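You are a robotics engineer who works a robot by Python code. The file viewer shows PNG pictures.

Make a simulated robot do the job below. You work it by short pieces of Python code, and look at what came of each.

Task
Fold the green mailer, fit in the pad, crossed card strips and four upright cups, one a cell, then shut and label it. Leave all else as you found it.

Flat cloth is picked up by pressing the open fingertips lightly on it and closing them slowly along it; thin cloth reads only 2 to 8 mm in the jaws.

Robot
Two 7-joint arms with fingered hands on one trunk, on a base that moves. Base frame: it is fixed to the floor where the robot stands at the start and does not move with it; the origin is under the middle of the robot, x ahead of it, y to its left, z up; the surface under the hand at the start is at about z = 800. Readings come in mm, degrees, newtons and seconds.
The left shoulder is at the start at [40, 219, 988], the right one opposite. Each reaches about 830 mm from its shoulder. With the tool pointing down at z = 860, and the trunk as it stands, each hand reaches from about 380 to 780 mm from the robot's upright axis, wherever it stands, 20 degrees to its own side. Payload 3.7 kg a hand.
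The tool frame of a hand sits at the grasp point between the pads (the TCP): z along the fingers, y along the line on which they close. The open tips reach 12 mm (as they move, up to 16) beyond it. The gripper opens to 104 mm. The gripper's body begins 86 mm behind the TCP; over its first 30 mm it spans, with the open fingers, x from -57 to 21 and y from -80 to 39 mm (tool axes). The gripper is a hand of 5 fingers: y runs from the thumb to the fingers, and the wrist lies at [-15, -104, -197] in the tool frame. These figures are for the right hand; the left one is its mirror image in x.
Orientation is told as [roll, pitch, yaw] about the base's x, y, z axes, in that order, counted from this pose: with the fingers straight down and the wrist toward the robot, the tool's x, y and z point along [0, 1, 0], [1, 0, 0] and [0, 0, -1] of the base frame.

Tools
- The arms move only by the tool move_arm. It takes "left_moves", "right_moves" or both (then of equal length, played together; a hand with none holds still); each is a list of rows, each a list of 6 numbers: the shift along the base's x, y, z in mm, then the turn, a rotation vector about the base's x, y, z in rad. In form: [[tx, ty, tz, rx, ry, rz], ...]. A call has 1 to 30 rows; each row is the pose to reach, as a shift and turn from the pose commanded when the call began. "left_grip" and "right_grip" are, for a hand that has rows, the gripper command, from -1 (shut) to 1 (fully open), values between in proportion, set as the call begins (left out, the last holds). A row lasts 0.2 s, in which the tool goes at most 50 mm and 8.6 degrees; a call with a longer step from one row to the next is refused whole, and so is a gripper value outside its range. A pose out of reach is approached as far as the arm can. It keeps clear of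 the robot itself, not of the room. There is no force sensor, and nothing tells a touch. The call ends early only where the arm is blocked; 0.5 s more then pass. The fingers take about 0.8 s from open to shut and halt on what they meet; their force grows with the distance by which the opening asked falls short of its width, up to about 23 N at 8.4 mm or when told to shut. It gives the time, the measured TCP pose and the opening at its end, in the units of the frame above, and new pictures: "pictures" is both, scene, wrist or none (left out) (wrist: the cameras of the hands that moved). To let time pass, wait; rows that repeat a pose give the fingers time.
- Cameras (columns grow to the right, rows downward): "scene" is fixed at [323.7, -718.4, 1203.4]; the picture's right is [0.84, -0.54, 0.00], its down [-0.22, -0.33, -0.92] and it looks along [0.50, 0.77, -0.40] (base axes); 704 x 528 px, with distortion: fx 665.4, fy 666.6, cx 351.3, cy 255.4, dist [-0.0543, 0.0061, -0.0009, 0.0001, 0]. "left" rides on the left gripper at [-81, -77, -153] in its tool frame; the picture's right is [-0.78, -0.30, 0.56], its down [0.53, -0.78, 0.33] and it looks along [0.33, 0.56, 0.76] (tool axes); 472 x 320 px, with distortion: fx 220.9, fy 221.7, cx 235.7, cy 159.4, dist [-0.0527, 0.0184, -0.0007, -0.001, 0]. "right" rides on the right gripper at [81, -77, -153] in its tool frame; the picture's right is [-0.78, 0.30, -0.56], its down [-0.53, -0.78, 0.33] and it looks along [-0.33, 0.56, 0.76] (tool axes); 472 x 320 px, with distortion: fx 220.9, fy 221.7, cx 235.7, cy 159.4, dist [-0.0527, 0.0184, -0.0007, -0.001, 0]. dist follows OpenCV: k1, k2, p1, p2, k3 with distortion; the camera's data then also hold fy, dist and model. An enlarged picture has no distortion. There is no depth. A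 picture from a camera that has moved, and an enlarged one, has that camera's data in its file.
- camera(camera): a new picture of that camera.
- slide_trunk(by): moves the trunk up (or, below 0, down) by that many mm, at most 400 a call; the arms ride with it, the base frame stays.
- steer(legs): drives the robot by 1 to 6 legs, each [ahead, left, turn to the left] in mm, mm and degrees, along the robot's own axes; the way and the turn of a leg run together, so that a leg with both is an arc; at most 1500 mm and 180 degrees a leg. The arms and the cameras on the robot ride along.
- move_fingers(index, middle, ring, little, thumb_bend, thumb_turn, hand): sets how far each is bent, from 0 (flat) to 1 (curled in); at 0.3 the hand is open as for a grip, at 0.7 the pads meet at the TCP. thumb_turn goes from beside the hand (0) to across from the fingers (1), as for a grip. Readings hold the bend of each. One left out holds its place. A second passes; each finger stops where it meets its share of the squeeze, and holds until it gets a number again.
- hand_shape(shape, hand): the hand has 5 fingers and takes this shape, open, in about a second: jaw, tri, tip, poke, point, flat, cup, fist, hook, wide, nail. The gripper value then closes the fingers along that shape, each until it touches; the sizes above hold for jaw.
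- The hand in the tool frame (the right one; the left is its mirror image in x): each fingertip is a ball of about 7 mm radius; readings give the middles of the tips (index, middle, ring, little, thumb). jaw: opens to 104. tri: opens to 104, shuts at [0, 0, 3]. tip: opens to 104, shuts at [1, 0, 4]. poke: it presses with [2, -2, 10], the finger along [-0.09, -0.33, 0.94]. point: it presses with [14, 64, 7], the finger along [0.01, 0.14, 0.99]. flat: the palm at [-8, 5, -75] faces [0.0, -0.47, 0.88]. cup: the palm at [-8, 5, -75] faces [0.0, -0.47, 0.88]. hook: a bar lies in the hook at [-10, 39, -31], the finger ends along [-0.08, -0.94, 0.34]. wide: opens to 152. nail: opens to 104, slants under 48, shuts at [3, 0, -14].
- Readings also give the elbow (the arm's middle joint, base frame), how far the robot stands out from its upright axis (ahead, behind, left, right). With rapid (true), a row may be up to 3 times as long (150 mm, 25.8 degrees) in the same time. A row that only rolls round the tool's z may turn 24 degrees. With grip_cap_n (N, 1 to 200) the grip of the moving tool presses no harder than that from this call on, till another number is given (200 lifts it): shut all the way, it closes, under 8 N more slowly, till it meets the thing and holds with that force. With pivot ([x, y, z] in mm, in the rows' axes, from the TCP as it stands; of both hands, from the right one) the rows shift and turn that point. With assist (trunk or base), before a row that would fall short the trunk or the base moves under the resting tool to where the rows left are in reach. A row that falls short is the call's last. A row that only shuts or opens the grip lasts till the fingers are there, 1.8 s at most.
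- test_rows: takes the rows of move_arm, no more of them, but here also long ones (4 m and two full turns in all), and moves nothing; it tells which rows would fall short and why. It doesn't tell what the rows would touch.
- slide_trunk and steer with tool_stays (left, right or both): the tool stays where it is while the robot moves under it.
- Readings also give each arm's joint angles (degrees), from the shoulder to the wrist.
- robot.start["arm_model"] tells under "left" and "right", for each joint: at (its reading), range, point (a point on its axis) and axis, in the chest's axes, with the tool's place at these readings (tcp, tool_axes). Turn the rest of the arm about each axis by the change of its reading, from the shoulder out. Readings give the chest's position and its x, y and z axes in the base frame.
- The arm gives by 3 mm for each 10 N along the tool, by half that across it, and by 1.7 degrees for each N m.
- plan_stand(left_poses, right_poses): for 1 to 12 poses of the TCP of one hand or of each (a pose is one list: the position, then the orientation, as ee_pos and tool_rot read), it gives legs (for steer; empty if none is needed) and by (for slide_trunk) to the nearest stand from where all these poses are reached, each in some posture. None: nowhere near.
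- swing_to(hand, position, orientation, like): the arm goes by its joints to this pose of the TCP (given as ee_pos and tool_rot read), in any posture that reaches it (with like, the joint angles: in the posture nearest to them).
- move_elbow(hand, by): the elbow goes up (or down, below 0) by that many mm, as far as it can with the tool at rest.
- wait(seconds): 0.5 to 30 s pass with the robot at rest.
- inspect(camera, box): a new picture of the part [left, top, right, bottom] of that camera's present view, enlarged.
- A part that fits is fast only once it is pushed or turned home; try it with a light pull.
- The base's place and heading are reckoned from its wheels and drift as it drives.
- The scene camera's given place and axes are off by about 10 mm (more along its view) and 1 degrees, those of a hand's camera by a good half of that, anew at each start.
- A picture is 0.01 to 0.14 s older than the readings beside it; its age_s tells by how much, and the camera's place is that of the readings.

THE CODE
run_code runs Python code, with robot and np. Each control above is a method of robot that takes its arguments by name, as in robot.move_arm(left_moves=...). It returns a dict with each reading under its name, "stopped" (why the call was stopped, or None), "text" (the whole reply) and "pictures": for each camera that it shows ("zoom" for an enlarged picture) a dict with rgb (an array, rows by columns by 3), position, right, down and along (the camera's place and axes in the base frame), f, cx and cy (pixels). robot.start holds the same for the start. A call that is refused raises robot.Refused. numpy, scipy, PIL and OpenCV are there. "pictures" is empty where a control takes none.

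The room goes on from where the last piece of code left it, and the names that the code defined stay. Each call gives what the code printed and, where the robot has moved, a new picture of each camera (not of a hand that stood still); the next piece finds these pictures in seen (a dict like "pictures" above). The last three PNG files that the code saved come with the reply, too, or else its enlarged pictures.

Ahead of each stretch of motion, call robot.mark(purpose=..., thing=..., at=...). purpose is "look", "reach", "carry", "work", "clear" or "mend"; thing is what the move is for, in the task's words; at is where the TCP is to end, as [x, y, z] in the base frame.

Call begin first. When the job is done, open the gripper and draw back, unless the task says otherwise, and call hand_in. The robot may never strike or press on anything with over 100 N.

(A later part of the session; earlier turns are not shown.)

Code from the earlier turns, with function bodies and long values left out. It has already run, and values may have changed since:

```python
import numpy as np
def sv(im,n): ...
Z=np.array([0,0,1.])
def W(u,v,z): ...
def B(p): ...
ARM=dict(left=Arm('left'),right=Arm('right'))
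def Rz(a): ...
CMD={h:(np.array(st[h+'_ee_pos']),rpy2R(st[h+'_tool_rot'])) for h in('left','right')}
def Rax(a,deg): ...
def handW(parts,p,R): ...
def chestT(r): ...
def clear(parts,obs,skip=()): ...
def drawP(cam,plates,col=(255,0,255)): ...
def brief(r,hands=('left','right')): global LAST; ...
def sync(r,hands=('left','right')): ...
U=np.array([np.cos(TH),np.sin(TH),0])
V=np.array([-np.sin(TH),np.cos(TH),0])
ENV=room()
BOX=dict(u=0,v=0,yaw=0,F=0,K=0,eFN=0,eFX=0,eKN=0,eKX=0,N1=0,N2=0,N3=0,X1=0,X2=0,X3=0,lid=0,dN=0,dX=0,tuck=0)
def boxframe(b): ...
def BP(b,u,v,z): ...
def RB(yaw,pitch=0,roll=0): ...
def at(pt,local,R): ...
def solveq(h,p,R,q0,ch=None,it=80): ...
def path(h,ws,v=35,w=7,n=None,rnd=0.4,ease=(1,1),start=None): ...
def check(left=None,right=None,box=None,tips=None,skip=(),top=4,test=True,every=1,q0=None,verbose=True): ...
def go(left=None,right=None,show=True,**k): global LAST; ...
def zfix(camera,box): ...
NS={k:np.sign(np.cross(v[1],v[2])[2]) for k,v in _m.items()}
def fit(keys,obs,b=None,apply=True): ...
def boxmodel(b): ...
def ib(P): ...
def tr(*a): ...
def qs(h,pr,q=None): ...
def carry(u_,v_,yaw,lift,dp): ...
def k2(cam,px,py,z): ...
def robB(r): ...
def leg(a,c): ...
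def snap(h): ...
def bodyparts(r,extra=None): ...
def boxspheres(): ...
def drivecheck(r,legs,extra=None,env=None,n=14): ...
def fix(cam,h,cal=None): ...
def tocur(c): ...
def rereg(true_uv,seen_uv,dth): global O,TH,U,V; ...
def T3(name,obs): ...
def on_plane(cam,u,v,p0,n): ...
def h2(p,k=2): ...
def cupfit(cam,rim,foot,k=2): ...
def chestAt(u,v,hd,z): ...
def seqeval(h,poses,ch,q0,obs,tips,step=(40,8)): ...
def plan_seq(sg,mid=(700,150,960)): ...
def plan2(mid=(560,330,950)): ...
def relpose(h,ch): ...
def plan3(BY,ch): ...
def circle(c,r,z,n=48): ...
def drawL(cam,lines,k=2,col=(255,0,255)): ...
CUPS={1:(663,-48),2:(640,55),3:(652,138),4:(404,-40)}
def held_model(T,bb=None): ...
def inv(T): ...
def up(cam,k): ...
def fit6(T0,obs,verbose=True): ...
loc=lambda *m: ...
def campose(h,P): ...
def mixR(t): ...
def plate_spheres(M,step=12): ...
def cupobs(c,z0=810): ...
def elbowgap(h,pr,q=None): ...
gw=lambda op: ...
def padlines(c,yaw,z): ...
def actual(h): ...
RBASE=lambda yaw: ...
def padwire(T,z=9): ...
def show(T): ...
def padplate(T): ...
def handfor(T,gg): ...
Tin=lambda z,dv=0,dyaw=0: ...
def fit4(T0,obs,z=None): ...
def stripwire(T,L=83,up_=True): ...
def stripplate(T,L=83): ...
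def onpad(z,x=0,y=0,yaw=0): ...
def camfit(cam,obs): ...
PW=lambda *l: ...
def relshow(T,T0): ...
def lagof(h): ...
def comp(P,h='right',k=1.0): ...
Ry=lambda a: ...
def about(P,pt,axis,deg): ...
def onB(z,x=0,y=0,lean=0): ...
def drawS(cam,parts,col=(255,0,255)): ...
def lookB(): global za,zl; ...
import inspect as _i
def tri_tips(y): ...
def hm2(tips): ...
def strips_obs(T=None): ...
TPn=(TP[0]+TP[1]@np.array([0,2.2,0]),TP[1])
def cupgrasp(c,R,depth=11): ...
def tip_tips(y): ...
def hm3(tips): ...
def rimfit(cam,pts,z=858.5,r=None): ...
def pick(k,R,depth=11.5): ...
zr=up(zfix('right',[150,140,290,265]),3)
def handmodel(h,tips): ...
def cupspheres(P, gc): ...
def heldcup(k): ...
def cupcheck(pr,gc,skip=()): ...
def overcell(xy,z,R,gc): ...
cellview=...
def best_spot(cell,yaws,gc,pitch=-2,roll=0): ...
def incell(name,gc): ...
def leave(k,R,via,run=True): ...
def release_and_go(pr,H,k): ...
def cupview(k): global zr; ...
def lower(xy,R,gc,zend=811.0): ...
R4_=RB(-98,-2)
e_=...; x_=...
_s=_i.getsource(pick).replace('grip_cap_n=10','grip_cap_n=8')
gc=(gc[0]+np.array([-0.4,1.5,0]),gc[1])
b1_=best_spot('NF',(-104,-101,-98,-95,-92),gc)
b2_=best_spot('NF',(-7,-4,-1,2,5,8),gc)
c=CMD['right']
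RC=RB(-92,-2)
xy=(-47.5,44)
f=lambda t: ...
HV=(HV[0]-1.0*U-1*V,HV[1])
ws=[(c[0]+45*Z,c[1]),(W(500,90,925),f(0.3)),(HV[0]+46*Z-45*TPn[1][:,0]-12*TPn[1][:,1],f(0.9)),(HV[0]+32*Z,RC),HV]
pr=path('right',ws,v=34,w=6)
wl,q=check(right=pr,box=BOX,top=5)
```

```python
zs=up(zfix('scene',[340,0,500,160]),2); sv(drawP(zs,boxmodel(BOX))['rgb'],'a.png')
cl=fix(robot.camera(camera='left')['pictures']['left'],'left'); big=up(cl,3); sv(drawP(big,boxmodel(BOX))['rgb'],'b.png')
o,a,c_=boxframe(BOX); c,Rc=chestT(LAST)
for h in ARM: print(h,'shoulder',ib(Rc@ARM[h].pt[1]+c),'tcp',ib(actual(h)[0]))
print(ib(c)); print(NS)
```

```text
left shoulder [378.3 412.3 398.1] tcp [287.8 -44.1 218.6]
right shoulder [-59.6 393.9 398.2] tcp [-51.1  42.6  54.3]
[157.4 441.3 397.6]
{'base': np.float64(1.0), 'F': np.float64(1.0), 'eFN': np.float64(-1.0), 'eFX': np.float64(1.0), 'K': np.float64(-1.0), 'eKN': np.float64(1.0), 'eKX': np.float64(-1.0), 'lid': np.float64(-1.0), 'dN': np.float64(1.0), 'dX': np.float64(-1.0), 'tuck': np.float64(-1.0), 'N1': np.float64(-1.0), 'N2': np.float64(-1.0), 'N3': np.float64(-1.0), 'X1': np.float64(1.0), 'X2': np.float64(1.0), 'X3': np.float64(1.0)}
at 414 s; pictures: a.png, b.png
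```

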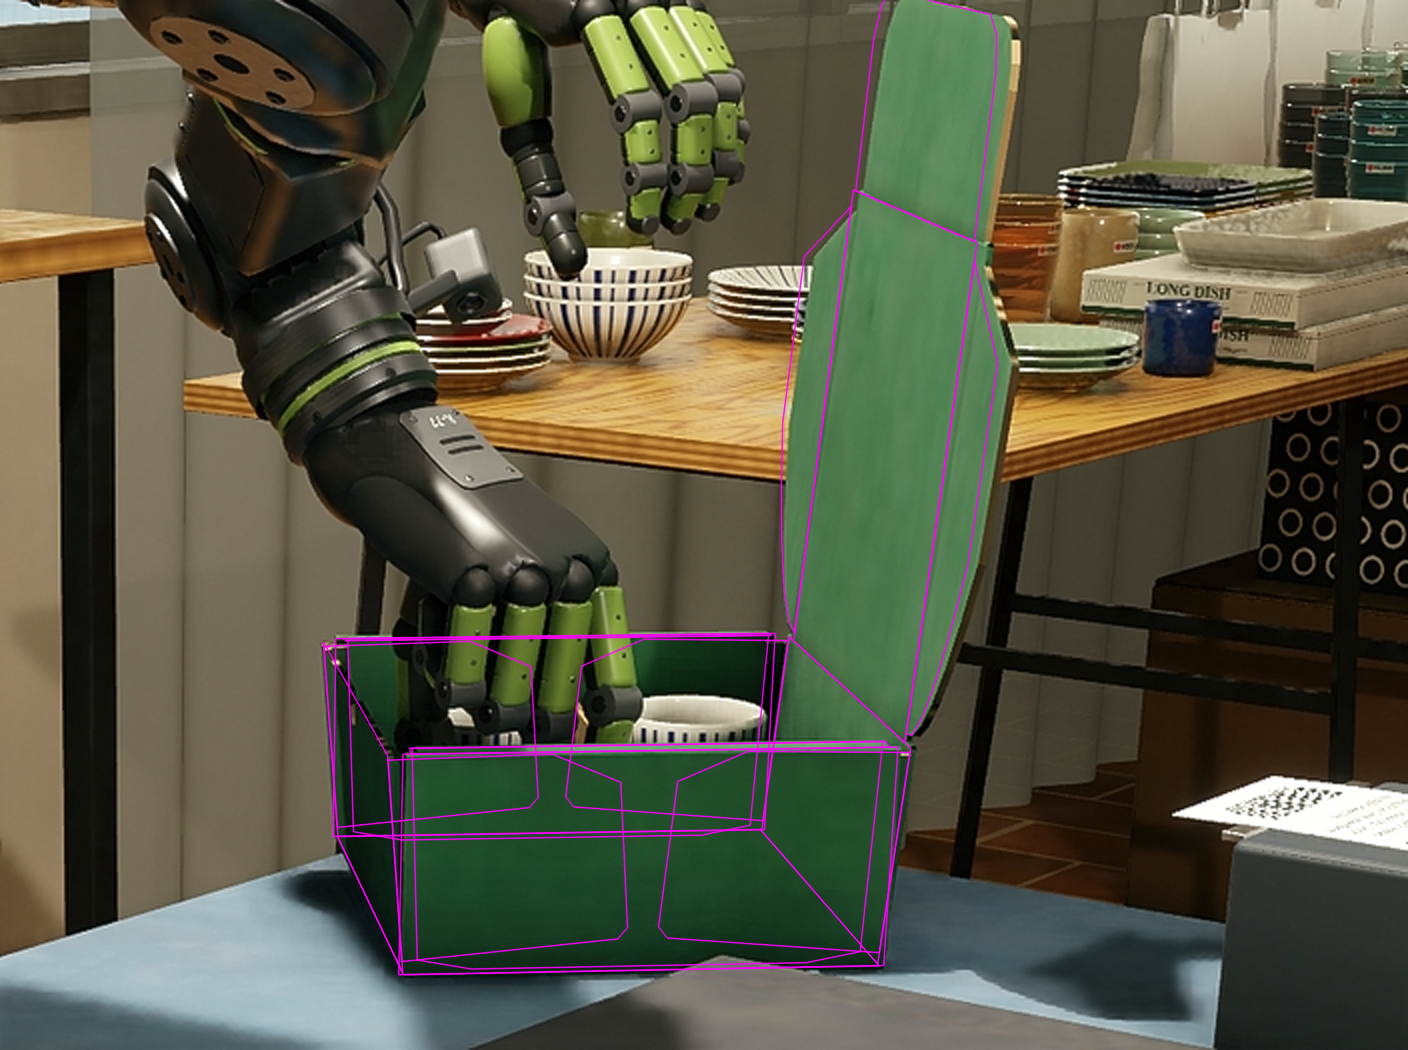

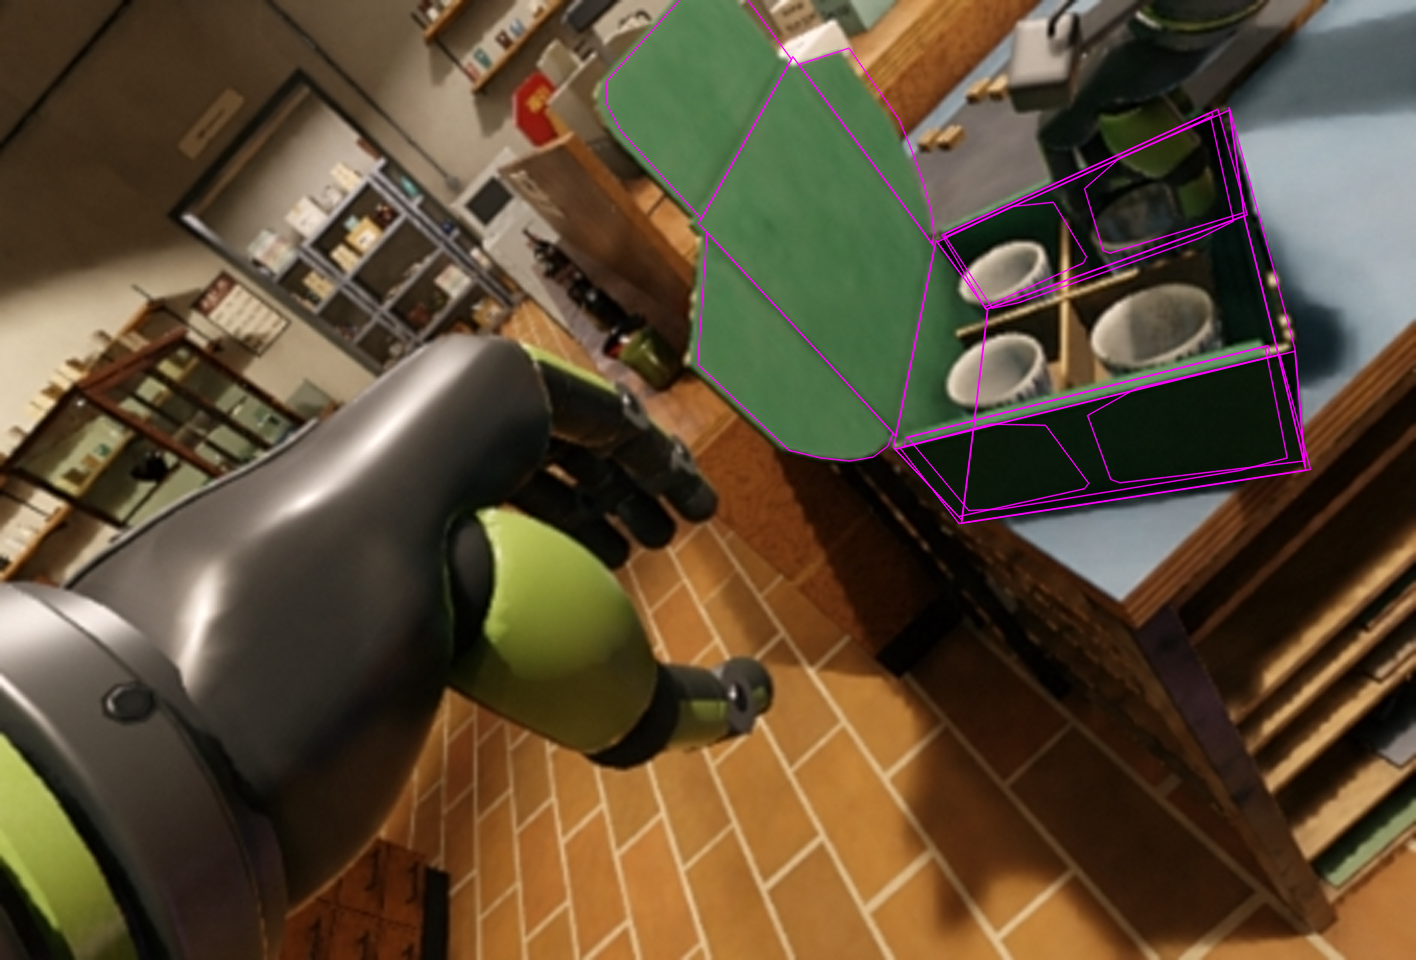

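```python
fit(['lid','tuck','dN','dX'],[(zs,1,(988,243),('lid',-96,170)),(zs,1,(865,193),('tuck',92,0)),(zs,1,(1014,358),('dN',69.5,138.5)),(zs,1,(813,258),('dX',69.5,138.5)),(zs,1,(1019,52),('tuck',-92,54)),(big,1,(688,362),('dX',69.5,138.5)),(big,1,(693,222),('lid',96,170))])
def pn(b,k):
    o,e1,e2,_,_=boxmodel(b)[k]; return o,e1,e2,np.cross(e1,e2)*NS[k]
def tuckhand(b,lead=0,x=-15,s=56,gam=0,loc=(0.5,0,3.5)):
    o,ax,d,n=pn(b,'tuck'); z=-(d*np.cos(np.radians(gam))-ax*np.sin(np.radians(gam))); y=-n; R=np.c_[np.cross(y,z),y,z]
    R=Rax(np.cross(d,n),lead)@R
    return at(o+x*ax+s*d,loc,R)
def flaphand(b,side,lead=0,gam=30,ab=(56,122),loc=(0.5,0,3.5)):
    o,df,dl,n=pn(b,'d'+side); z=-(df*np.cos(np.radians(gam))+dl*np.sin(np.radians(gam))); y=-n; R=np.c_[np.cross(y,z),y,z]
    R=Rax(np.cross(df,n),lead)@R
    return at(o+ab[0]*df+ab[1]*dl,loc if side=='N' else (-loc[0],loc[1],loc[2]),R)
print(pn(BOX,'tuck')[3]@boxframe(BOX)[2],pn(BOX,'dN')[3]@boxframe(BOX)[2],pn(BOX,'dX')[3]@boxframe(BOX)[2])
for gam in (0,25,45):
    print('gam',gam); pr=[tuckhand(dict(BOX,tuck=t),15-30*t/100,x=-15-gam*1.1,gam=gam) for t in range(0,101,10)]
    P0_=pr[0]; c=CMD['right']; app_=path('right',[(c[0]+70*Z,c[1]),(P0_[0]+P0_[1]@[0,-30,-50],P0_[1]),P0_],v=40,w=8)
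    q=np.array(LAST['right_joint angles'])
    for P in app_: q,ep,er=solveq('right',*P,q)
    qs('right',pr,q)
```

```text
{'lid': -0.7, 'tuck': -1.6, 'dN': 2.5, 'dX': -1.0} res mm [0.5 0.7 2.1 0.4 7.7 2.8 2.3]
0.9917107992675509 0.9940234715779533 0.9948507552864736
gam 0
[109, 50, -98, 110, 62, -72, 68] [ -15.5 -115.1  307.7] 385.0 0
[109, 53, -99, 117, 52, -71, 75] [ -15.5 -105.   307.8] 352.0 0
[107, 55, -100, 125, 41, -72, 82] [-15.5 -94.9 306. ] 320.0 0
[105, 57, -102, 131, 29, -74, 89] [-15.5 -85.3 302.6] 292.0 0
[101, 58, -104, 135, 15, -77, 94] [-15.5 -76.5 297.6] 269.0 0
[96, 59, -107, 138, 1, -81, 99] [-15.5 -68.6 291.2] 255.0 0
[91, 58, -110, 140, -14, -85, 103] [-15.5 -61.9 283.4] 249.0 0
[86, 57, -114, 139, -28, -89, 106] [-15.5 -56.7 274.7] 254.0 0
[81, 56, -117, 136, -41, -93, 109] [-15.5 -53.  265.2] 269.0 0
[77, 53, -120, 131, -53, -97, 112] [-15.5 -51.1 255.2] 291.0 0
[73, 50, -121, 125, -62, -101, 115] [-15.5 -50.8 245. ] 320.0 0
gam 25
[106, 65, -98, 108, 77, -46, 59] [ -44.4 -115.2  307.2] 392.0 0
[104, 69, -98, 115, 65, -41, 67] [ -44.4 -105.1  307.2] 363.0 0
[101, 73, -98, 121, 50, -38, 76] [-44.4 -95.1 305.5] 336.0 0
[96, 76, -97, 126, 32, -35, 87] [-44.4 -85.6 302.2] 313.0 0
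[89, 79, -94, 130, 12, -34, 99] [-44.4 -76.8 297.2] 296.0 0
[80, 80, -92, 132, -11, -35, 113] [-44.4 -69.  290.8] 286.0 0
[72, 81, -91, 132, -33, -38, 126] [-44.4 -62.3 283.1] 283.0 0
[65, 80, -92, 131, -51, -44, 136] [-44.4 -57.2 274.4] 289.0 0
[60, 78, -93, 128, -66, -51, 143] [-44.4 -53.5 265. ] 303.0 0
[56, 74, -95, 124, -78, -58, 147] [-44.4 -51.6 255.1] 324.0 0
[53, 71, -96, 118, -87, -66, 150] [-44.4 -51.4 244.9] 350.0 0
gam 45
[101, 73, -100, 102, 109, -28, 34] [ -67.3 -115.4  306.4] 417.0 0
[99, 76, -100, 107, 104, -21, 33] [ -67.3 -105.4  306.4] 396.0 0
[98, 80, -102, 111, 99, -12, 33] [-67.3 -95.5 304.8] 377.0 0
[96, 82, -104, 115, 88, -3, 37] [-67.3 -86.  301.4] 363.0 0
[87, 84, -99, 117, 98, 6, 21] [-67.3 -77.3 296.5] 353.0 0
[83, 85, -100, 118, 90, 16, 22] [-67.3 -69.5 290.2] 349.0 0
[80, 84, -103, 118, 85, 27, 19] [-67.3 -63.  282.6] 351.0 0
[76, 83, -105, 116, 81, 37, 17] [-67.3 -57.9 274. ] 358.0 0
[73, 80, -107, 113, 77, 47, 14] [-67.3 -54.3 264.6] 371.0 0
[70, 77, -108, 109, 74, 57, 11] [-67.3 -52.4 254.8] 389.0 0
[67, 73, -109, 103, 71, 66, 8] [-67.3 -52.2 244.8] 411.0 0
at 414 s; pictures: none, as the robot has not moved
```

```python
BOX.update(tuck=0,lid=-0.8,dN=1,dX=0)
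def tips_tip(h,y): 
    T=np.array([[0.5,y,3.5],[-9,-3,-57],[-25,-5,-65],[-37,-5.5,-70],[0.3,-y,3.0]]); T[:,0]*=1 if h=='right' else -1; return T
SIDE={'right':'N','left':'X'}
def flapseq(gam,ab,thmax=97,hmax=68,lid1=52,tuck=50,b0=None,turn=0):
    b0=dict(b0 or BOX,tuck=tuck); bs=[]; P={'left':[],'right':[]}
    for t in np.linspace(0,1,11):
        b=dict(b0,dN=thmax*t,dX=thmax*t); bs.append(b)
        for h in ARM: P[h].append(flaphand(b,SIDE[h],12+(hmax-12)*t-thmax*t,gam,ab))
    for t in np.linspace(0,1,8)[1:]:
        b=dict(bs[10],lid=b0['lid']+(lid1-b0['lid'])*t); bs.append(b)
        for h in ARM:
            o,df,dl,n=pn(b,'d'+SIDE[h]); P[h].append(at(o+ab[0]*df+ab[1]*dl,(0,0,3.5),Rax(-boxframe(b)[1],turn*t)@P[h][10][1]))
    return bs,P
def seqclear(bs,P,y=6,idx=None):
    for i in idx or range(len(bs)):
        o=dict(ENV); o.update(boxmodel(bs[i])); out=[]; parts={}
        for h in ARM:
            parts[h]=handW(handmodel(h,tips_tip(h,y)),*P[h][i]); s='d'+SIDE[h]
            out+=[(d,h[0]+':'+k,n) for d,k,n in clear(parts[h],o,skip=(('index_tip',s),('thumb_tip',s),('index',s),('thumb',s)))[:2]]
        print(i,round(bs[i]['dN']),round(bs[i]['lid']),sorted(out)[:4],clear(parts['left'],parts['right'])[0])
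for gam,ab in ((20,(57,118)),(30,(57,122))):
    bs,P=flapseq(gam,ab); print('gam',gam); seqclear(bs,P,idx=[0,5,10,13,15,16,17])
    qs('right',P['right'][::2]+P['right'][-1:],[60,70,-70,90,80,-60,0]); print(); qs('left',P['left'][::2]+P['left'][-1:])
```

```text
gam 20
0 0 -1 [(20.5, 'l:middle', 'dX'), (20.5, 'r:middle', 'dN'), (25.8, 'l:ring', 'dX'), (25.8, 'r:ring', 'dN')] (289.6, 'thumb_tip', 'thumb_tip')
5 48 -1 [(21.5, 'l:middle', 'dX'), (21.5, 'r:middle', 'dN'), (27.9, 'l:ring', 'dX'), (27.9, 'r:ring', 'dN')] (245.6, 'thumb_tip', 'thumb_tip')
10 97 -1 [(24.2, 'l:middle', 'dX'), (24.2, 'r:middle', 'dN'), (31.5, 'l:ring', 'dX'), (31.5, 'r:ring', 'dN')] (40.4, 'wrist', 'wrist')
13 97 22 [(20.3, 'l:middle', 'dX'), (20.3, 'r:middle', 'dN'), (32.5, 'l:ring', 'dX'), (32.5, 'r:ring', 'dN')] (40.3, 'wrist', 'wrist')
15 97 37 [(17.0, 'l:middle', 'dX'), (17.0, 'r:middle', 'dN'), (30.5, 'l:ring', 'dX'), (30.5, 'r:ring', 'dN')] (40.3, 'wrist', 'wrist')
16 97 44 [(16.3, 'l:middle', 'dX'), (16.3, 'r:middle', 'dN'), (24.7, 'l:thumb', 'tuck'), (24.7, 'r:thumb', 'tuck')] (40.3, 'wrist', 'wrist')
17 97 52 [(13.4, 'l:thumb', 'tuck'), (13.4, 'r:thumb', 'tuck'), (14.8, 'r:little', 'N2'), (14.9, 'l:little', 'X2')] (40.3, 'wrist', 'wrist')
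[39, 76, -52, 88, 150, -28, 2] [-156.4 -104.4  197.6] 466.0 0
[35, 84, -55, 104, 149, -7, 10] [-152.9  -84.9  199.6] 408.0 0
[119, 88, -145, 117, 162, 16, 2] [-143.3  -67.6  201.3] 352.0 0
[114, 85, -145, 128, 162, 40, 5] [-128.5  -54.5  202.7] 302.0 3
[108, 74, -145, 134, 162, 65, 13] [-110.1  -46.8  203.4] 269.0 6
[85, 74, -130, 139, 162, 65, 10] [-90.3 -45.6 203.6] 260.0 86
[2, 50, -27, 141, 162, 83, -36] [-90.3 -15.3 188.2] 241.0 0
[-8, 48, -25, 142, 155, 79, -34] [-90.3  10.  165. ] 236.0 1
[-14, 49, -27, 141, 148, 76, -29] [-90.3  28.5 136.1] 244.0 0
[-17, 48, -28, 139, 144, 74, -27] [-90.3  34.7 120. ] 253.0 0

[57, 37, -72, 104, 26, -30, 122] [ 156.4 -104.4  197.6] 408.0 0
[47, 33, -63, 114, 9, -50, 131] [152.9 -84.9 199.6] 368.0 0
[42, 25, -63, 119, -4, -69, 136] [143.3 -67.6 201.3] 346.0 0
[40, 15, -66, 118, -16, -86, 139] [128.5 -54.5 202.7] 348.0 0
[40, 4, -69, 112, -27, -99, 141] [110.1 -46.8 203.4] 374.0 0
[40, -7, -71, 101, -35, -109, 145] [ 90.3 -45.6 203.6] 418.0 0
[37, -6, -75, 105, -38, -112, 146] [ 90.3 -15.3 188.2] 405.0 0
[34, -5, -78, 106, -41, -113, 148] [ 90.3  10.  165. ] 401.0 0
[30, -3, -82, 105, -43, -112, 152] [ 90.3  28.5 136.1] 405.0 0
[29, -3, -83, 103, -44, -111, 154] [ 90.3  34.7 120. ] 410.0 0
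gam 30
0 0 -1 [(19.3, 'l:middle', 'dX'), (19.3, 'r:middle', 'dN'), (27.3, 'l:ring', 'dX'), (27.3, 'r:ring', 'dN')] (289.5, 'thumb_tip', 'thumb_tip')
5 48 -1 [(20.3, 'l:middle', 'dX'), (20.3, 'r:middle', 'dN'), (29.3, 'l:ring', 'dX'), (29.3, 'r:ring', 'dN')] (245.6, 'thumb_tip', 'thumb_tip')
10 97 -1 [(22.7, 'l:middle', 'dX'), (22.7, 'r:middle', 'dN'), (32.8, 'l:ring', 'dX'), (32.8, 'r:ring', 'dN')] (31.2, 'wrist', 'wrist')
13 97 22 [(18.8, 'l:middle', 'dX'), (18.8, 'r:middle', 'dN'), (31.4, 'l:ring', 'dX'), (31.4, 'r:ring', 'dN')] (31.0, 'wrist', 'wrist')
15 97 37 [(18.5, 'l:middle', 'dX'), (18.5, 'r:middle', 'dN'), (20.2, 'l:thumb', 'tuck'), (20.2, 'r:thumb', 'tuck')] (31.0, 'wrist', 'wrist')
16 97 44 [(9.1, 'l:thumb', 'tuck'), (9.1, 'r:thumb', 'tuck'), (16.7, 'l:palm', 'tuck'), (16.7, 'r:palm', 'tuck')] (31.0, 'wrist', 'wrist')
17 97 52 [(-1.9, 'l:thumb', 'tuck'), (-1.9, 'r:thumb', 'tuck'), (8.5, 'l:palm', 'tuck'), (8.5, 'r:palm', 'tuck')] (31.0, 'wrist', 'wrist')
[48, 77, -58, 91, 128, -30, 20] [-156.2 -104.9  202.2] 456.0 0
[53, 85, -68, 106, 94, -16, 62] [-152.8  -85.5  204.1] 399.0 0
[55, 88, -72, 119, 33, -23, 127] [-143.1  -68.2  205.9] 344.0 0
[52, 86, -70, 130, 16, -44, 147] [-128.3  -55.   207.2] 297.0 0
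[53, 78, -70, 136, 12, -68, 155] [-110.   -47.5  208. ] 266.0 0
[54, 65, -71, 137, 9, -93, 159] [-90.3 -46.3 208.1] 259.0 0
[46, 66, -69, 142, 3, -95, 160] [-90.2 -15.  192.7] 236.0 1
[12, 57, -40, 142, -10, -92, 147] [-90.2  11.4 169.2] 225.0 12
[-6, 48, -28, 142, -21, -85, 140] [-90.2  30.7 139.7] 227.0 9
[-12, 46, -25, 142, -24, -82, 138] [-90.2  37.3 123.3] 234.0 3

[73, 37, -86, 105, 33, -35, 124] [ 156.2 -104.9  202.2] 405.0 0
[67, 35, -81, 114, 20, -56, 136] [152.8 -85.5 204.1] 368.0 0
[65, 28, -81, 118, 12, -76, 145] [143.1 -68.2 205.9] 348.0 0
[64, 18, -82, 117, 7, -95, 152] [128.3 -55.  207.2] 352.0 0
[63, 7, -83, 111, 3, -110, 156] [110.  -47.5 208. ] 378.0 0
[73, -1, -91, 102, 14, -113, 170] [ 90.3 -46.3 208.1] 422.0 11
[68, 2, -91, 107, 9, -113, 170] [ 90.2 -15.  192.7] 407.0 18
[61, 3, -92, 110, 1, -113, 170] [ 90.2  11.4 169.2] 399.0 22
[25, -8, -72, 106, -44, -113, 137] [ 90.2  30.7 139.7] 399.0 0
[23, -7, -74, 105, -44, -112, 139] [ 90.2  37.3 123.3] 403.0 0
at 414 s; pictures: none, as the robot has not moved
```

```python
print(robB(LAST))
```

```text
[591.79639032 771.02302643 -44.91284048]
at 414 s; pictures: none, as the robot has not moved
```

```python
ENVs={k:ENV.pop(k) for k in list(ENV) if not isinstance(ENV[k],tuple)}; ENV.pop('sA'); ENV.pop('sB')
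def Rbox(z,y):
    o,a,c=boxframe(BOX); M=np.c_[a,c,Z]; z=M@np.array(z,float); z/=np.linalg.norm(z); y=M@np.array(y,float); y=y-(y@z)*z; y/=np.linalg.norm(y); return np.c_[np.cross(y,z),y,z]
def Rtab(z,y):
    M=np.c_[U,V,Z]; z=M@np.array(z,float); z/=np.linalg.norm(z); y=M@np.array(y,float); y=y-(y@z)*z; y/=np.linalg.norm(y); return np.c_[np.cross(y,z),y,z]
bs,PF=flapseq(20,(57,118),hmax=64,lid1=50)
def tuckseq(h,gam):
    sg=1 if h=='right' else -1
    return [('tuck%d'%t,tuckhand(dict(BOX,tuck=t),15-30*t/100,x=sg*(-15-gam*1.1),gam=sg*gam)) for t in (0,33,66,100)]
def fseq(h): return [('flap%d'%i,PF[h][i]) for i in (0,5,10,14,17)]
RL=Rtab((0.68,-0.73,0),(0,0,-1))
backK=('backK',(BP(BOX,-70,-102,35),Rbox((0.3,0,-1),(0.7,-0.7,0))))
lab=[('labpre',(W(700,140,885),RL)),('label',(W(757,78,874),RL)),('labput',(BP(BOX,-30,49,118),Rax(boxframe(BOX)[1],20)@Rz(42.7)@RL))]
vp=[('v0',(BP(BOX,0,35,190),RB(-47.3,0))),('v1',(BP(BOX,0,55,135),RB(-47.3,-20))),('v2',(BP(BOX,0,20,92),RB(-47.3,-10)))]
def stand(u,v,hd,z,who,gam=15):
    ch=chestAt(u,v,hd,z); ch=(ch[0]+ch[1]@np.array([4.8,0,0]),ch[1]); print('--- stand',u,v,hd,z,who,'box',ib(ch[0]))
    obs={k:ENV[k] for k in('stand','gusF','table')}
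    c0=chestT(LAST)
    for h in ARM:
        P0=CMD[h] if h=='left' else (CMD[h][0]+80*Z,CMD[h][1])
        P0=(ch[0]+ch[1]@c0[1].T@(P0[0]-c0[0]),ch[1]@c0[1].T@P0[1])
        sq=[('now',P0)]+(tuckseq(h,gam) if who==h else [])+fseq(h)+([backK]+lab if h=='right' else vp)
        for o in seqeval(h,sq,ch,LAST[h+'_joint angles'],obs,tips_tip(h,6)): print('  ',h[0],*o)
stand(520,820,-45,1195,'right'); stand(520,820,-45,1195,'left')
```

```text
--- stand 520 820 -45 1195 right box [137.6 525.7 396.6]
   l now 393 0 (346.2, 'wrist', 'table') [124, 44, -145, 108, 22, 15, 76] [1000.0, 952.0, 1315.0]
   l flap0 485 0 (223.5, 'wrist', 'table') [68, 32, -81, 83, 49, -16, 106] [998.0, 869.0, 1096.0]
   l flap5 407 0 (216.1, 'wrist', 'table') [46, 21, -59, 104, -1, -62, 133] [934.0, 855.0, 994.0]
   l flap10 449 0 (212.9, 'wrist', 'table') [46, -2, -64, 93, -25, -94, 144] [850.0, 760.0, 981.0]
   l flap14 423 0 (182.9, 'wrist', 'table') [39, 1, -69, 100, -31, -98, 147] [839.0, 789.0, 953.0]
   l flap17 425 0 (148.2, 'wrist', 'table') [34, 2, -74, 100, -35, -97, 152] [830.0, 810.0, 936.0]
   l v0 495 0 (159.8, 'wrist', 'table') [69, -12, -68, 79, 26, -100, 70] [850.0, 681.0, 1093.0]
   l v1 455 0 (206.1, 'wrist', 'table') [62, -8, -85, 92, 4, -98, 85] [855.0, 706.0, 1049.0]
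   l v2 500 0 (179.8, 'wrist', 'table') [61, -9, -81, 78, 13, -87, 79] [850.0, 704.0, 1047.0]
   r now 282 0 (204.7, 'upper', 'stand') [92, 47, -109, 133, 51, -104, 134] [405.0, 317.0, 1197.0]
   r tuck0 468 0 (201.1, 'upper', 'stand') [104, 46, -96, 88, 73, -52, 56] [405.0, 322.0, 1249.0]
   r tuck33 374 0 (165.8, 'upper', 'stand') [96, 58, -96, 112, 27, -46, 87] [343.0, 322.0, 1212.0]
   r tuck66 340 0 (111.2, 'upper', 'stand') [73, 62, -90, 120, -26, -51, 113] [318.0, 330.0, 1148.0]
   r tuck100 395 0 (104.4, 'upper', 'stand') [56, 55, -91, 107, -72, -65, 135] [335.0, 342.0, 1087.0]
   r flap0 525 0 (76.9, 'upper', 'stand') [76, 63, -95, 69, -9, 30, 170] [315.0, 330.0, 1155.0]
   r flap5 394 0 (99.3, 'upper', 'stand') [83, 74, -105, 107, -1, -22, 170] [259.0, 349.0, 1177.0]
   r flap10 336 0 (95.3, 'upper', 'stand') [67, 59, -87, 121, 1, -76, 170] [328.0, 332.0, 1126.0]
   r flap14 303 0 (81.7, 'upper', 'stand') [48, 61, -77, 128, -10, -80, 170] [296.0, 353.0, 1087.0]
   r flap17 307 0 (69.2, 'upper', 'stand') [32, 60, -69, 127, -20, -78, 170] [278.0, 378.0, 1050.0]
   r backK 567 0 (65.4, 'upper', 'stand') [74, 39, -103, 52, -29, 37, 117] [439.0, 328.0, 1123.0]
   r labpre 437 0 (80.9, 'upper', 'stand') [34, 56, -53, 96, -162, 42, 57] [299.0, 373.0, 1045.0]
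   r label 515 0 (97.3, 'wrist', 'table') [46, 44, -57, 73, -153, 35, 45] [376.0, 360.0, 1036.0]
   r labput 353 0 (72.0, 'upper', 'stand') [49, 68, -68, 117, -103, 43, 10] [269.0, 356.0, 1113.0]
--- stand 520 820 -45 1195 left box [137.6 525.7 396.6]
   l now 393 0 (346.2, 'wrist', 'table') [124, 44, -145, 108, 22, 15, 76] [1000.0, 952.0, 1315.0]
   l tuck0 551 0 (334.8, 'wrist', 'table') [123, -13, -137, 59, 110, -33, 74] [833.0, 699.0, 1351.0]
   l tuck33 470 0 (339.7, 'wrist', 'table') [131, -15, -142, 87, 42, -40, 147] [806.0, 709.0, 1384.0]
   l tuck66 442 0 (258.4, 'fore', 'table') [121, -20, -145, 95, 19, -75, 161] [806.0, 677.0, 1335.0]
   l tuck100 485 0 (140.5, 'fore', 'table') [96, -16, -145, 83, -11, -101, 149] [848.0, 661.0, 1210.0]
   l flap0 485 0 (154.7, 'fore', 'table') [84, 31, -107, 83, 3, -9, 170] [1008.0, 853.0, 1163.0]
   l flap5 407 0 (216.1, 'wrist', 'table') [78, 27, -99, 104, 5, -61, 170] [997.0, 833.0, 1134.0]
   l flap10 449 0 (212.9, 'wrist', 'table') [69, 4, -90, 93, 1, -99, 170] [917.0, 735.0, 1084.0]
   l flap14 423 0 (182.9, 'wrist', 'table') [60, 4, -91, 100, -8, -106, 170] [904.0, 753.0, 1038.0]
   l flap17 425 0 (148.2, 'wrist', 'table') [52, 5, -91, 100, -17, -105, 170] [886.0, 772.0, 999.0]
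   l v0 495 0 (159.8, 'wrist', 'table') [83, -9, -85, 79, 46, -91, 83] [877.0, 679.0, 1162.0]
   l v1 455 0 (206.1, 'wrist', 'table') [78, -9, -100, 92, 22, -94, 102] [873.0, 683.0, 1129.0]
   l v2 500 0 (179.8, 'wrist', 'table') [75, -9, -98, 78, 30, -82, 94] [869.0, 685.0, 1115.0]
   r now 282 0 (204.7, 'upper', 'stand') [92, 47, -109, 133, 51, -104, 134] [405.0, 317.0, 1197.0]
   r flap0 525 0 (90.1, 'upper', 'stand') [58, 61, -66, 69, 144, -33, 6] [311.0, 340.0, 1114.0]
   r flap5 394 0 (83.2, 'upper', 'stand') [113, 67, -144, 107, 158, 25, 23] [287.0, 339.0, 1236.0]
   r flap10 336 94 (110.9, 'upper', 'stand') [88, 68, -130, 122, 162, 57, 16] [287.0, 336.0, 1179.0]
   r flap14 303 37 (110.9, 'upper', 'stand') [88, 68, -130, 129, 162, 61, 16] [287.0, 336.0, 1179.0]
   r flap17 307 0 (68.6, 'upper', 'stand') [11, 52, -43, 127, 158, 73, -24] [263.0, 426.0, 996.0]
   r backK 567 0 (60.8, 'upper', 'stand') [75, 39, -104, 52, 152, -36, -63] [439.0, 328.0, 1124.0]
   r labpre 437 0 (108.3, 'wrist', 'table') [98, 49, -145, 96, -1, -35, -55] [384.0, 318.0, 1210.0]
   r label 515 0 (97.3, 'wrist', 'table') [92, 38, -142, 73, 4, -22, -53] [449.0, 322.0, 1189.0]
   r labput 353 0 (110.1, 'wrist', 'table') [112, 59, -145, 117, 85, -13, -161] [326.0, 329.0, 1245.0]
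at 414 s; pictures: none, as the robot has not moved
```

```python
c=CMD['right']
pr=path('right',[(c[0]+35*Z,c[1]),(c[0]+70*Z,RB(-88,-2)),(BP(BOX,-45,5,175),RB(-72,-5))],v=32,w=6)
T=np.array(LAST['right_fingertips']); T[0]=[0.3,40,3.3]; T[4]=[-0.3,-41,2.8]
ENV.update(strips_obs(TPn)); ENV.update(ENVs)
check(right=pr,box=BOX,tips={'right':T},top=8)
for k in list(ENVs)+['sA','sB']: ENV.pop(k)
drivecheck(LAST,[[-85,0,0]])
```

```text
7 rows; closest: [(3.4, 'r:index_tip', 'cupNF', 0), (5.0, 'r:thumb_tip', 'cupNF', 0), (6.4, 'r:thumb', 'F', 0), (7.3, 'r:index', 'cupNF', 0), (7.7, 'r:thumb', 'cupNF', 0), (9.1, 'r:index', 'N3', 0), (9.6, 'r:index_tip', 'sA', 0), (9.8, 'r:index', 'sA', 0)]
  arm: [(175.1, 'l:index', 'r:cam', 0), (178.7, 'l:index_tip', 'r:cam', 0), (187.4, 'l:palm', 'r:cam', 2)]
   right q [100, 52, -109, 133, 47, -92, 111] elbow [ 447.  270. 1225.]
   ['every row is in reach']
[-85   0   0] -> [532. 831. -45.] [((25.6, 'base', np.float64(0.08)), 'table'), ((76.0, 'r:index_tip', np.float64(0.08)), 'tray')]
at 414 s; pictures: scene
```

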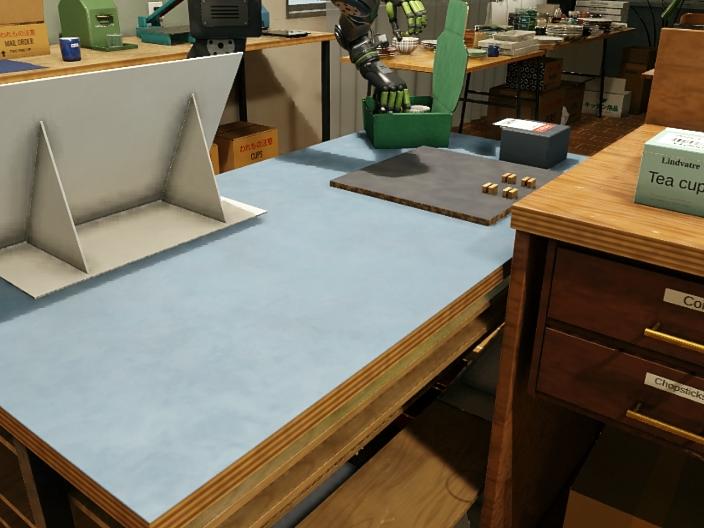

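```python
pr=path('right',[(c[0]+40*Z,c[1]),(BP(BOX,-48,25,160),RB(-82,-4))],v=32,w=6)
release_and_go(pr,None,0)
zA=up(zfix('right',[0,30,280,320]),3); sv(drawP(zA,boxmodel(BOX))['rgb'],'a.png')
sv(up(zfix('left',[300,50,440,160]),3)['rgb'],'b.png')
if abs(B(actual('right')[0])[2]-958)<8:
    robot.mark(purpose='reach',thing='mailer lid',at=(CMD['right'][0]+85*boxframe(BOX)[2]).tolist())
    r=robot.steer(legs=[[-85,0,0]]); sync(r); brief(r); print(robB(r))
    zB=up(zfix('right',[0,0,300,290]),3); sv(drawP(zB,boxmodel(BOX))['rgb'],'c.png')
```

```text
t 414.8 stopped: None robot [996.8, 897.5, -27.1] chest [1000.9, 895.7, 1196.0]
  right B [712.5 334.  852.8] rpyB [ -0.1  -2.  -92. ] open 68.0 q [82, 44, -115, 126, 40, -99, 138] elbowB [ 491.  273. 1156.]
   right lag [0.6 0.8 1.9] deg 0.1 tipsB [[710.7, 293.3, 850.4], [703.9, 340.5, 900.4], [687.7, 344.2, 909.6], [677.1, 345.5, 916.4], [712.9, 375.2, 848.4]]
span 82.0 [-0.3 40.6  3.8] [ -1.  -41.4   3. ]
t 416.3 stopped: None robot [996.8, 897.5, -27.1] chest [999.6, 897.1, 1195.7]
  right B [726.3 326.5 961.6] rpyB [  0.   -4.2 -82. ] open 68.0 q [97, 49, -108, 135, 50, -101, 123] elbowB [ 467.  266. 1218.]
   right lag [-0.2  3.7  3.2] deg 0.2 tipsB [[731.7, 286.0, 960.8], [716.0, 332.4, 1008.4], [700.0, 334.1, 1015.9], [689.6, 333.9, 1022.8], [719.7, 367.0, 955.6]]
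t 418.0 stopped: None robot [920.9, 935.8, -27.2] chest [922.8, 934.4, 1195.4]
  left B [ 959.5  559.3 1016.3] rpyB [ 1.000e-01 -2.190e+01 -1.078e+02] open 43.1 q [126, 44, -146, 108, 23, 14, 76] elbowB [1009.  965. 1321.]
  right B [666.6 385.4 961.4] rpyB [ -0.   -4.1 -82. ] open 68.0 q [97, 49, -108, 134, 50, -101, 123] elbowB [ 407.  330. 1215.]
[531.25127341 830.705426   -45.01284048]
at 418 s; pictures: scene, right, left, a.png, b.png, c.png
```

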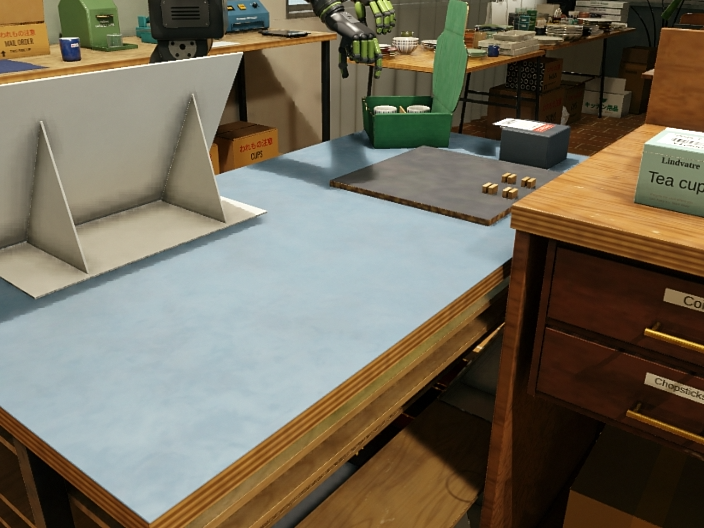

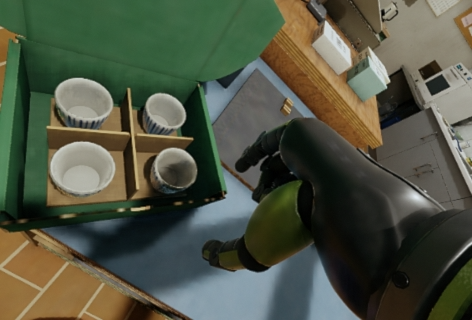

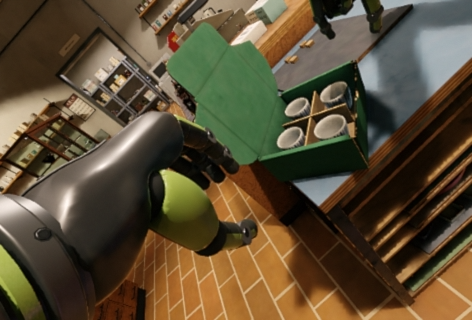

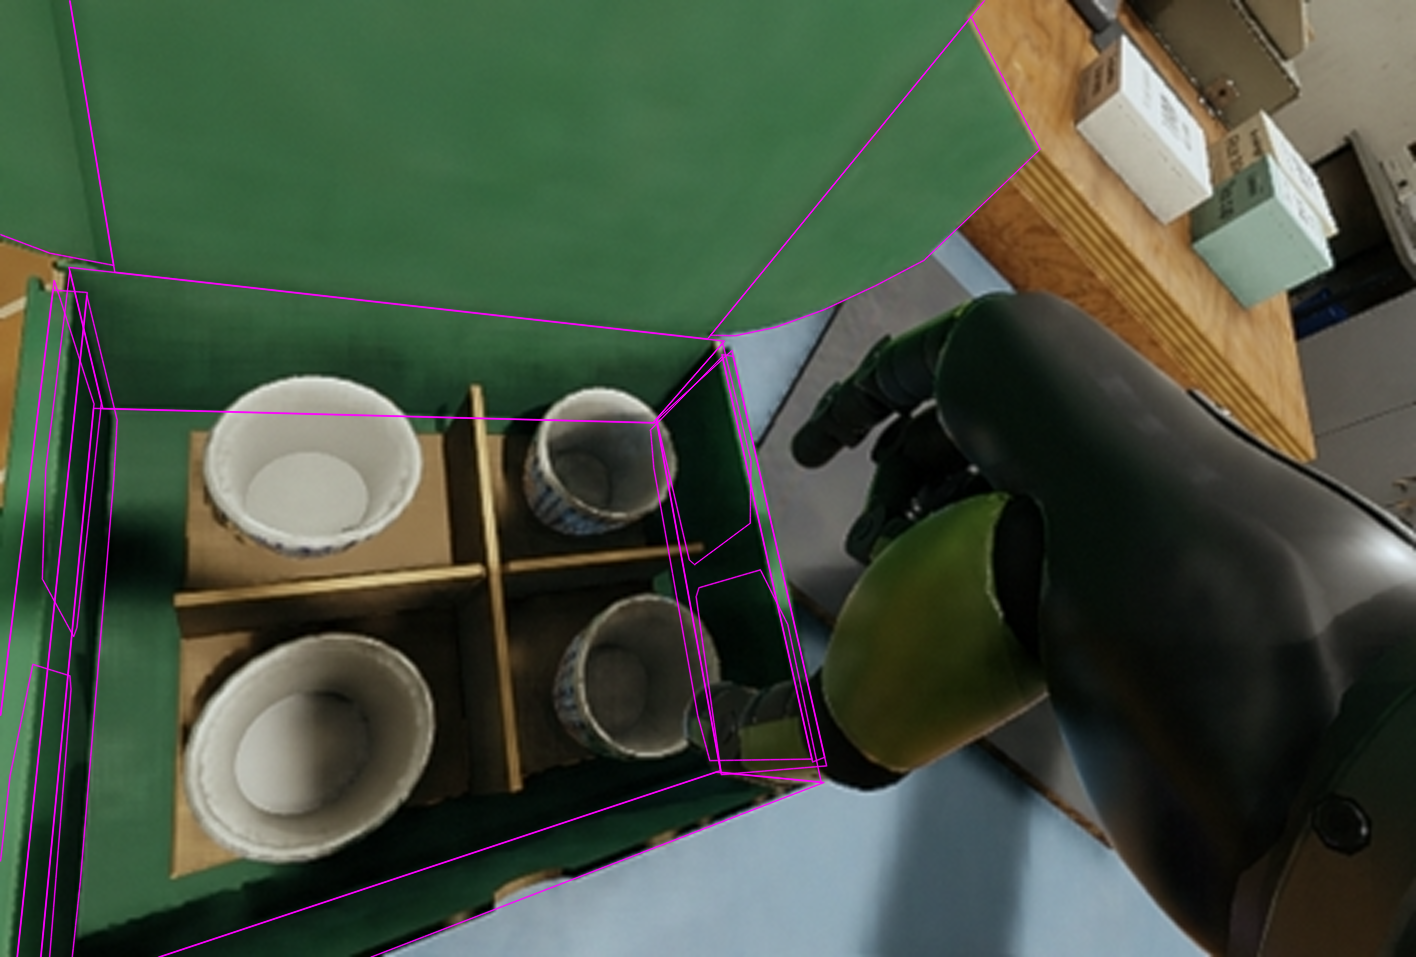

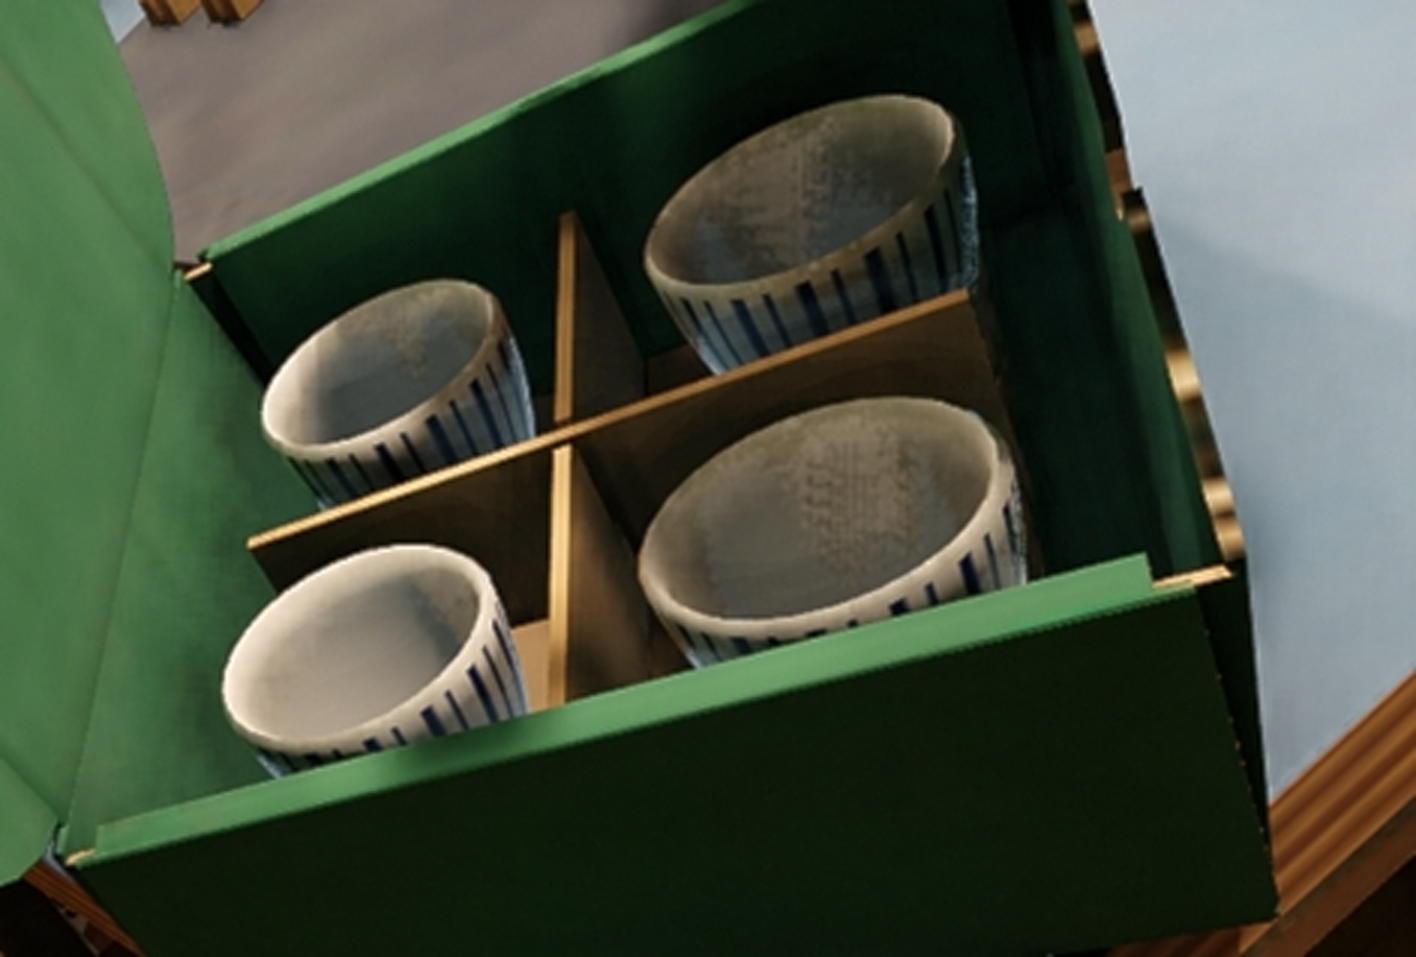

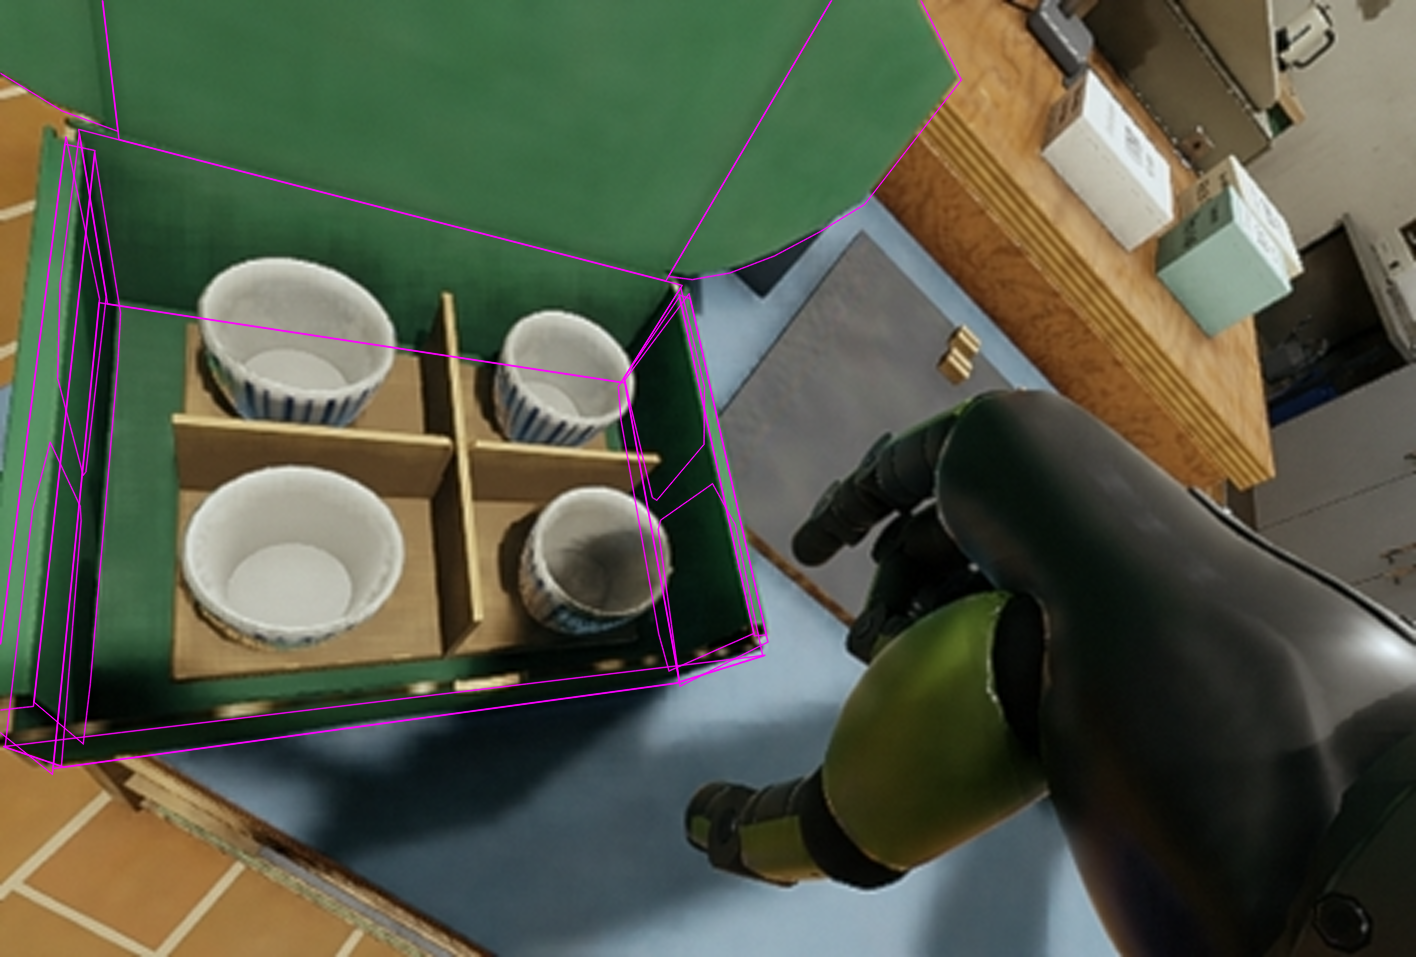

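```python
zL=up(zfix('left',[160,10,380,190]),3); sv(drawP(zL,{k:v for k,v in boxmodel(BOX).items() if k in('lid','dN','dX','tuck','X1','X2','N2','F')})['rgb'],'a.png')
zR1=up(zfix('right',[0,15,70,75]),3); sv(drawP(zR1,{k:v for k,v in boxmodel(BOX).items() if k in('lid','dN','dX','X2')})['rgb'],'b.png')
zR2=up(zfix('right',[170,55,240,115]),3); sv(drawP(zR2,{k:v for k,v in boxmodel(BOX).items() if k in('lid','dN','dX','N2')})['rgb'],'c.png')
```

```text
at 418 s; pictures: a.png, b.png, c.png
```

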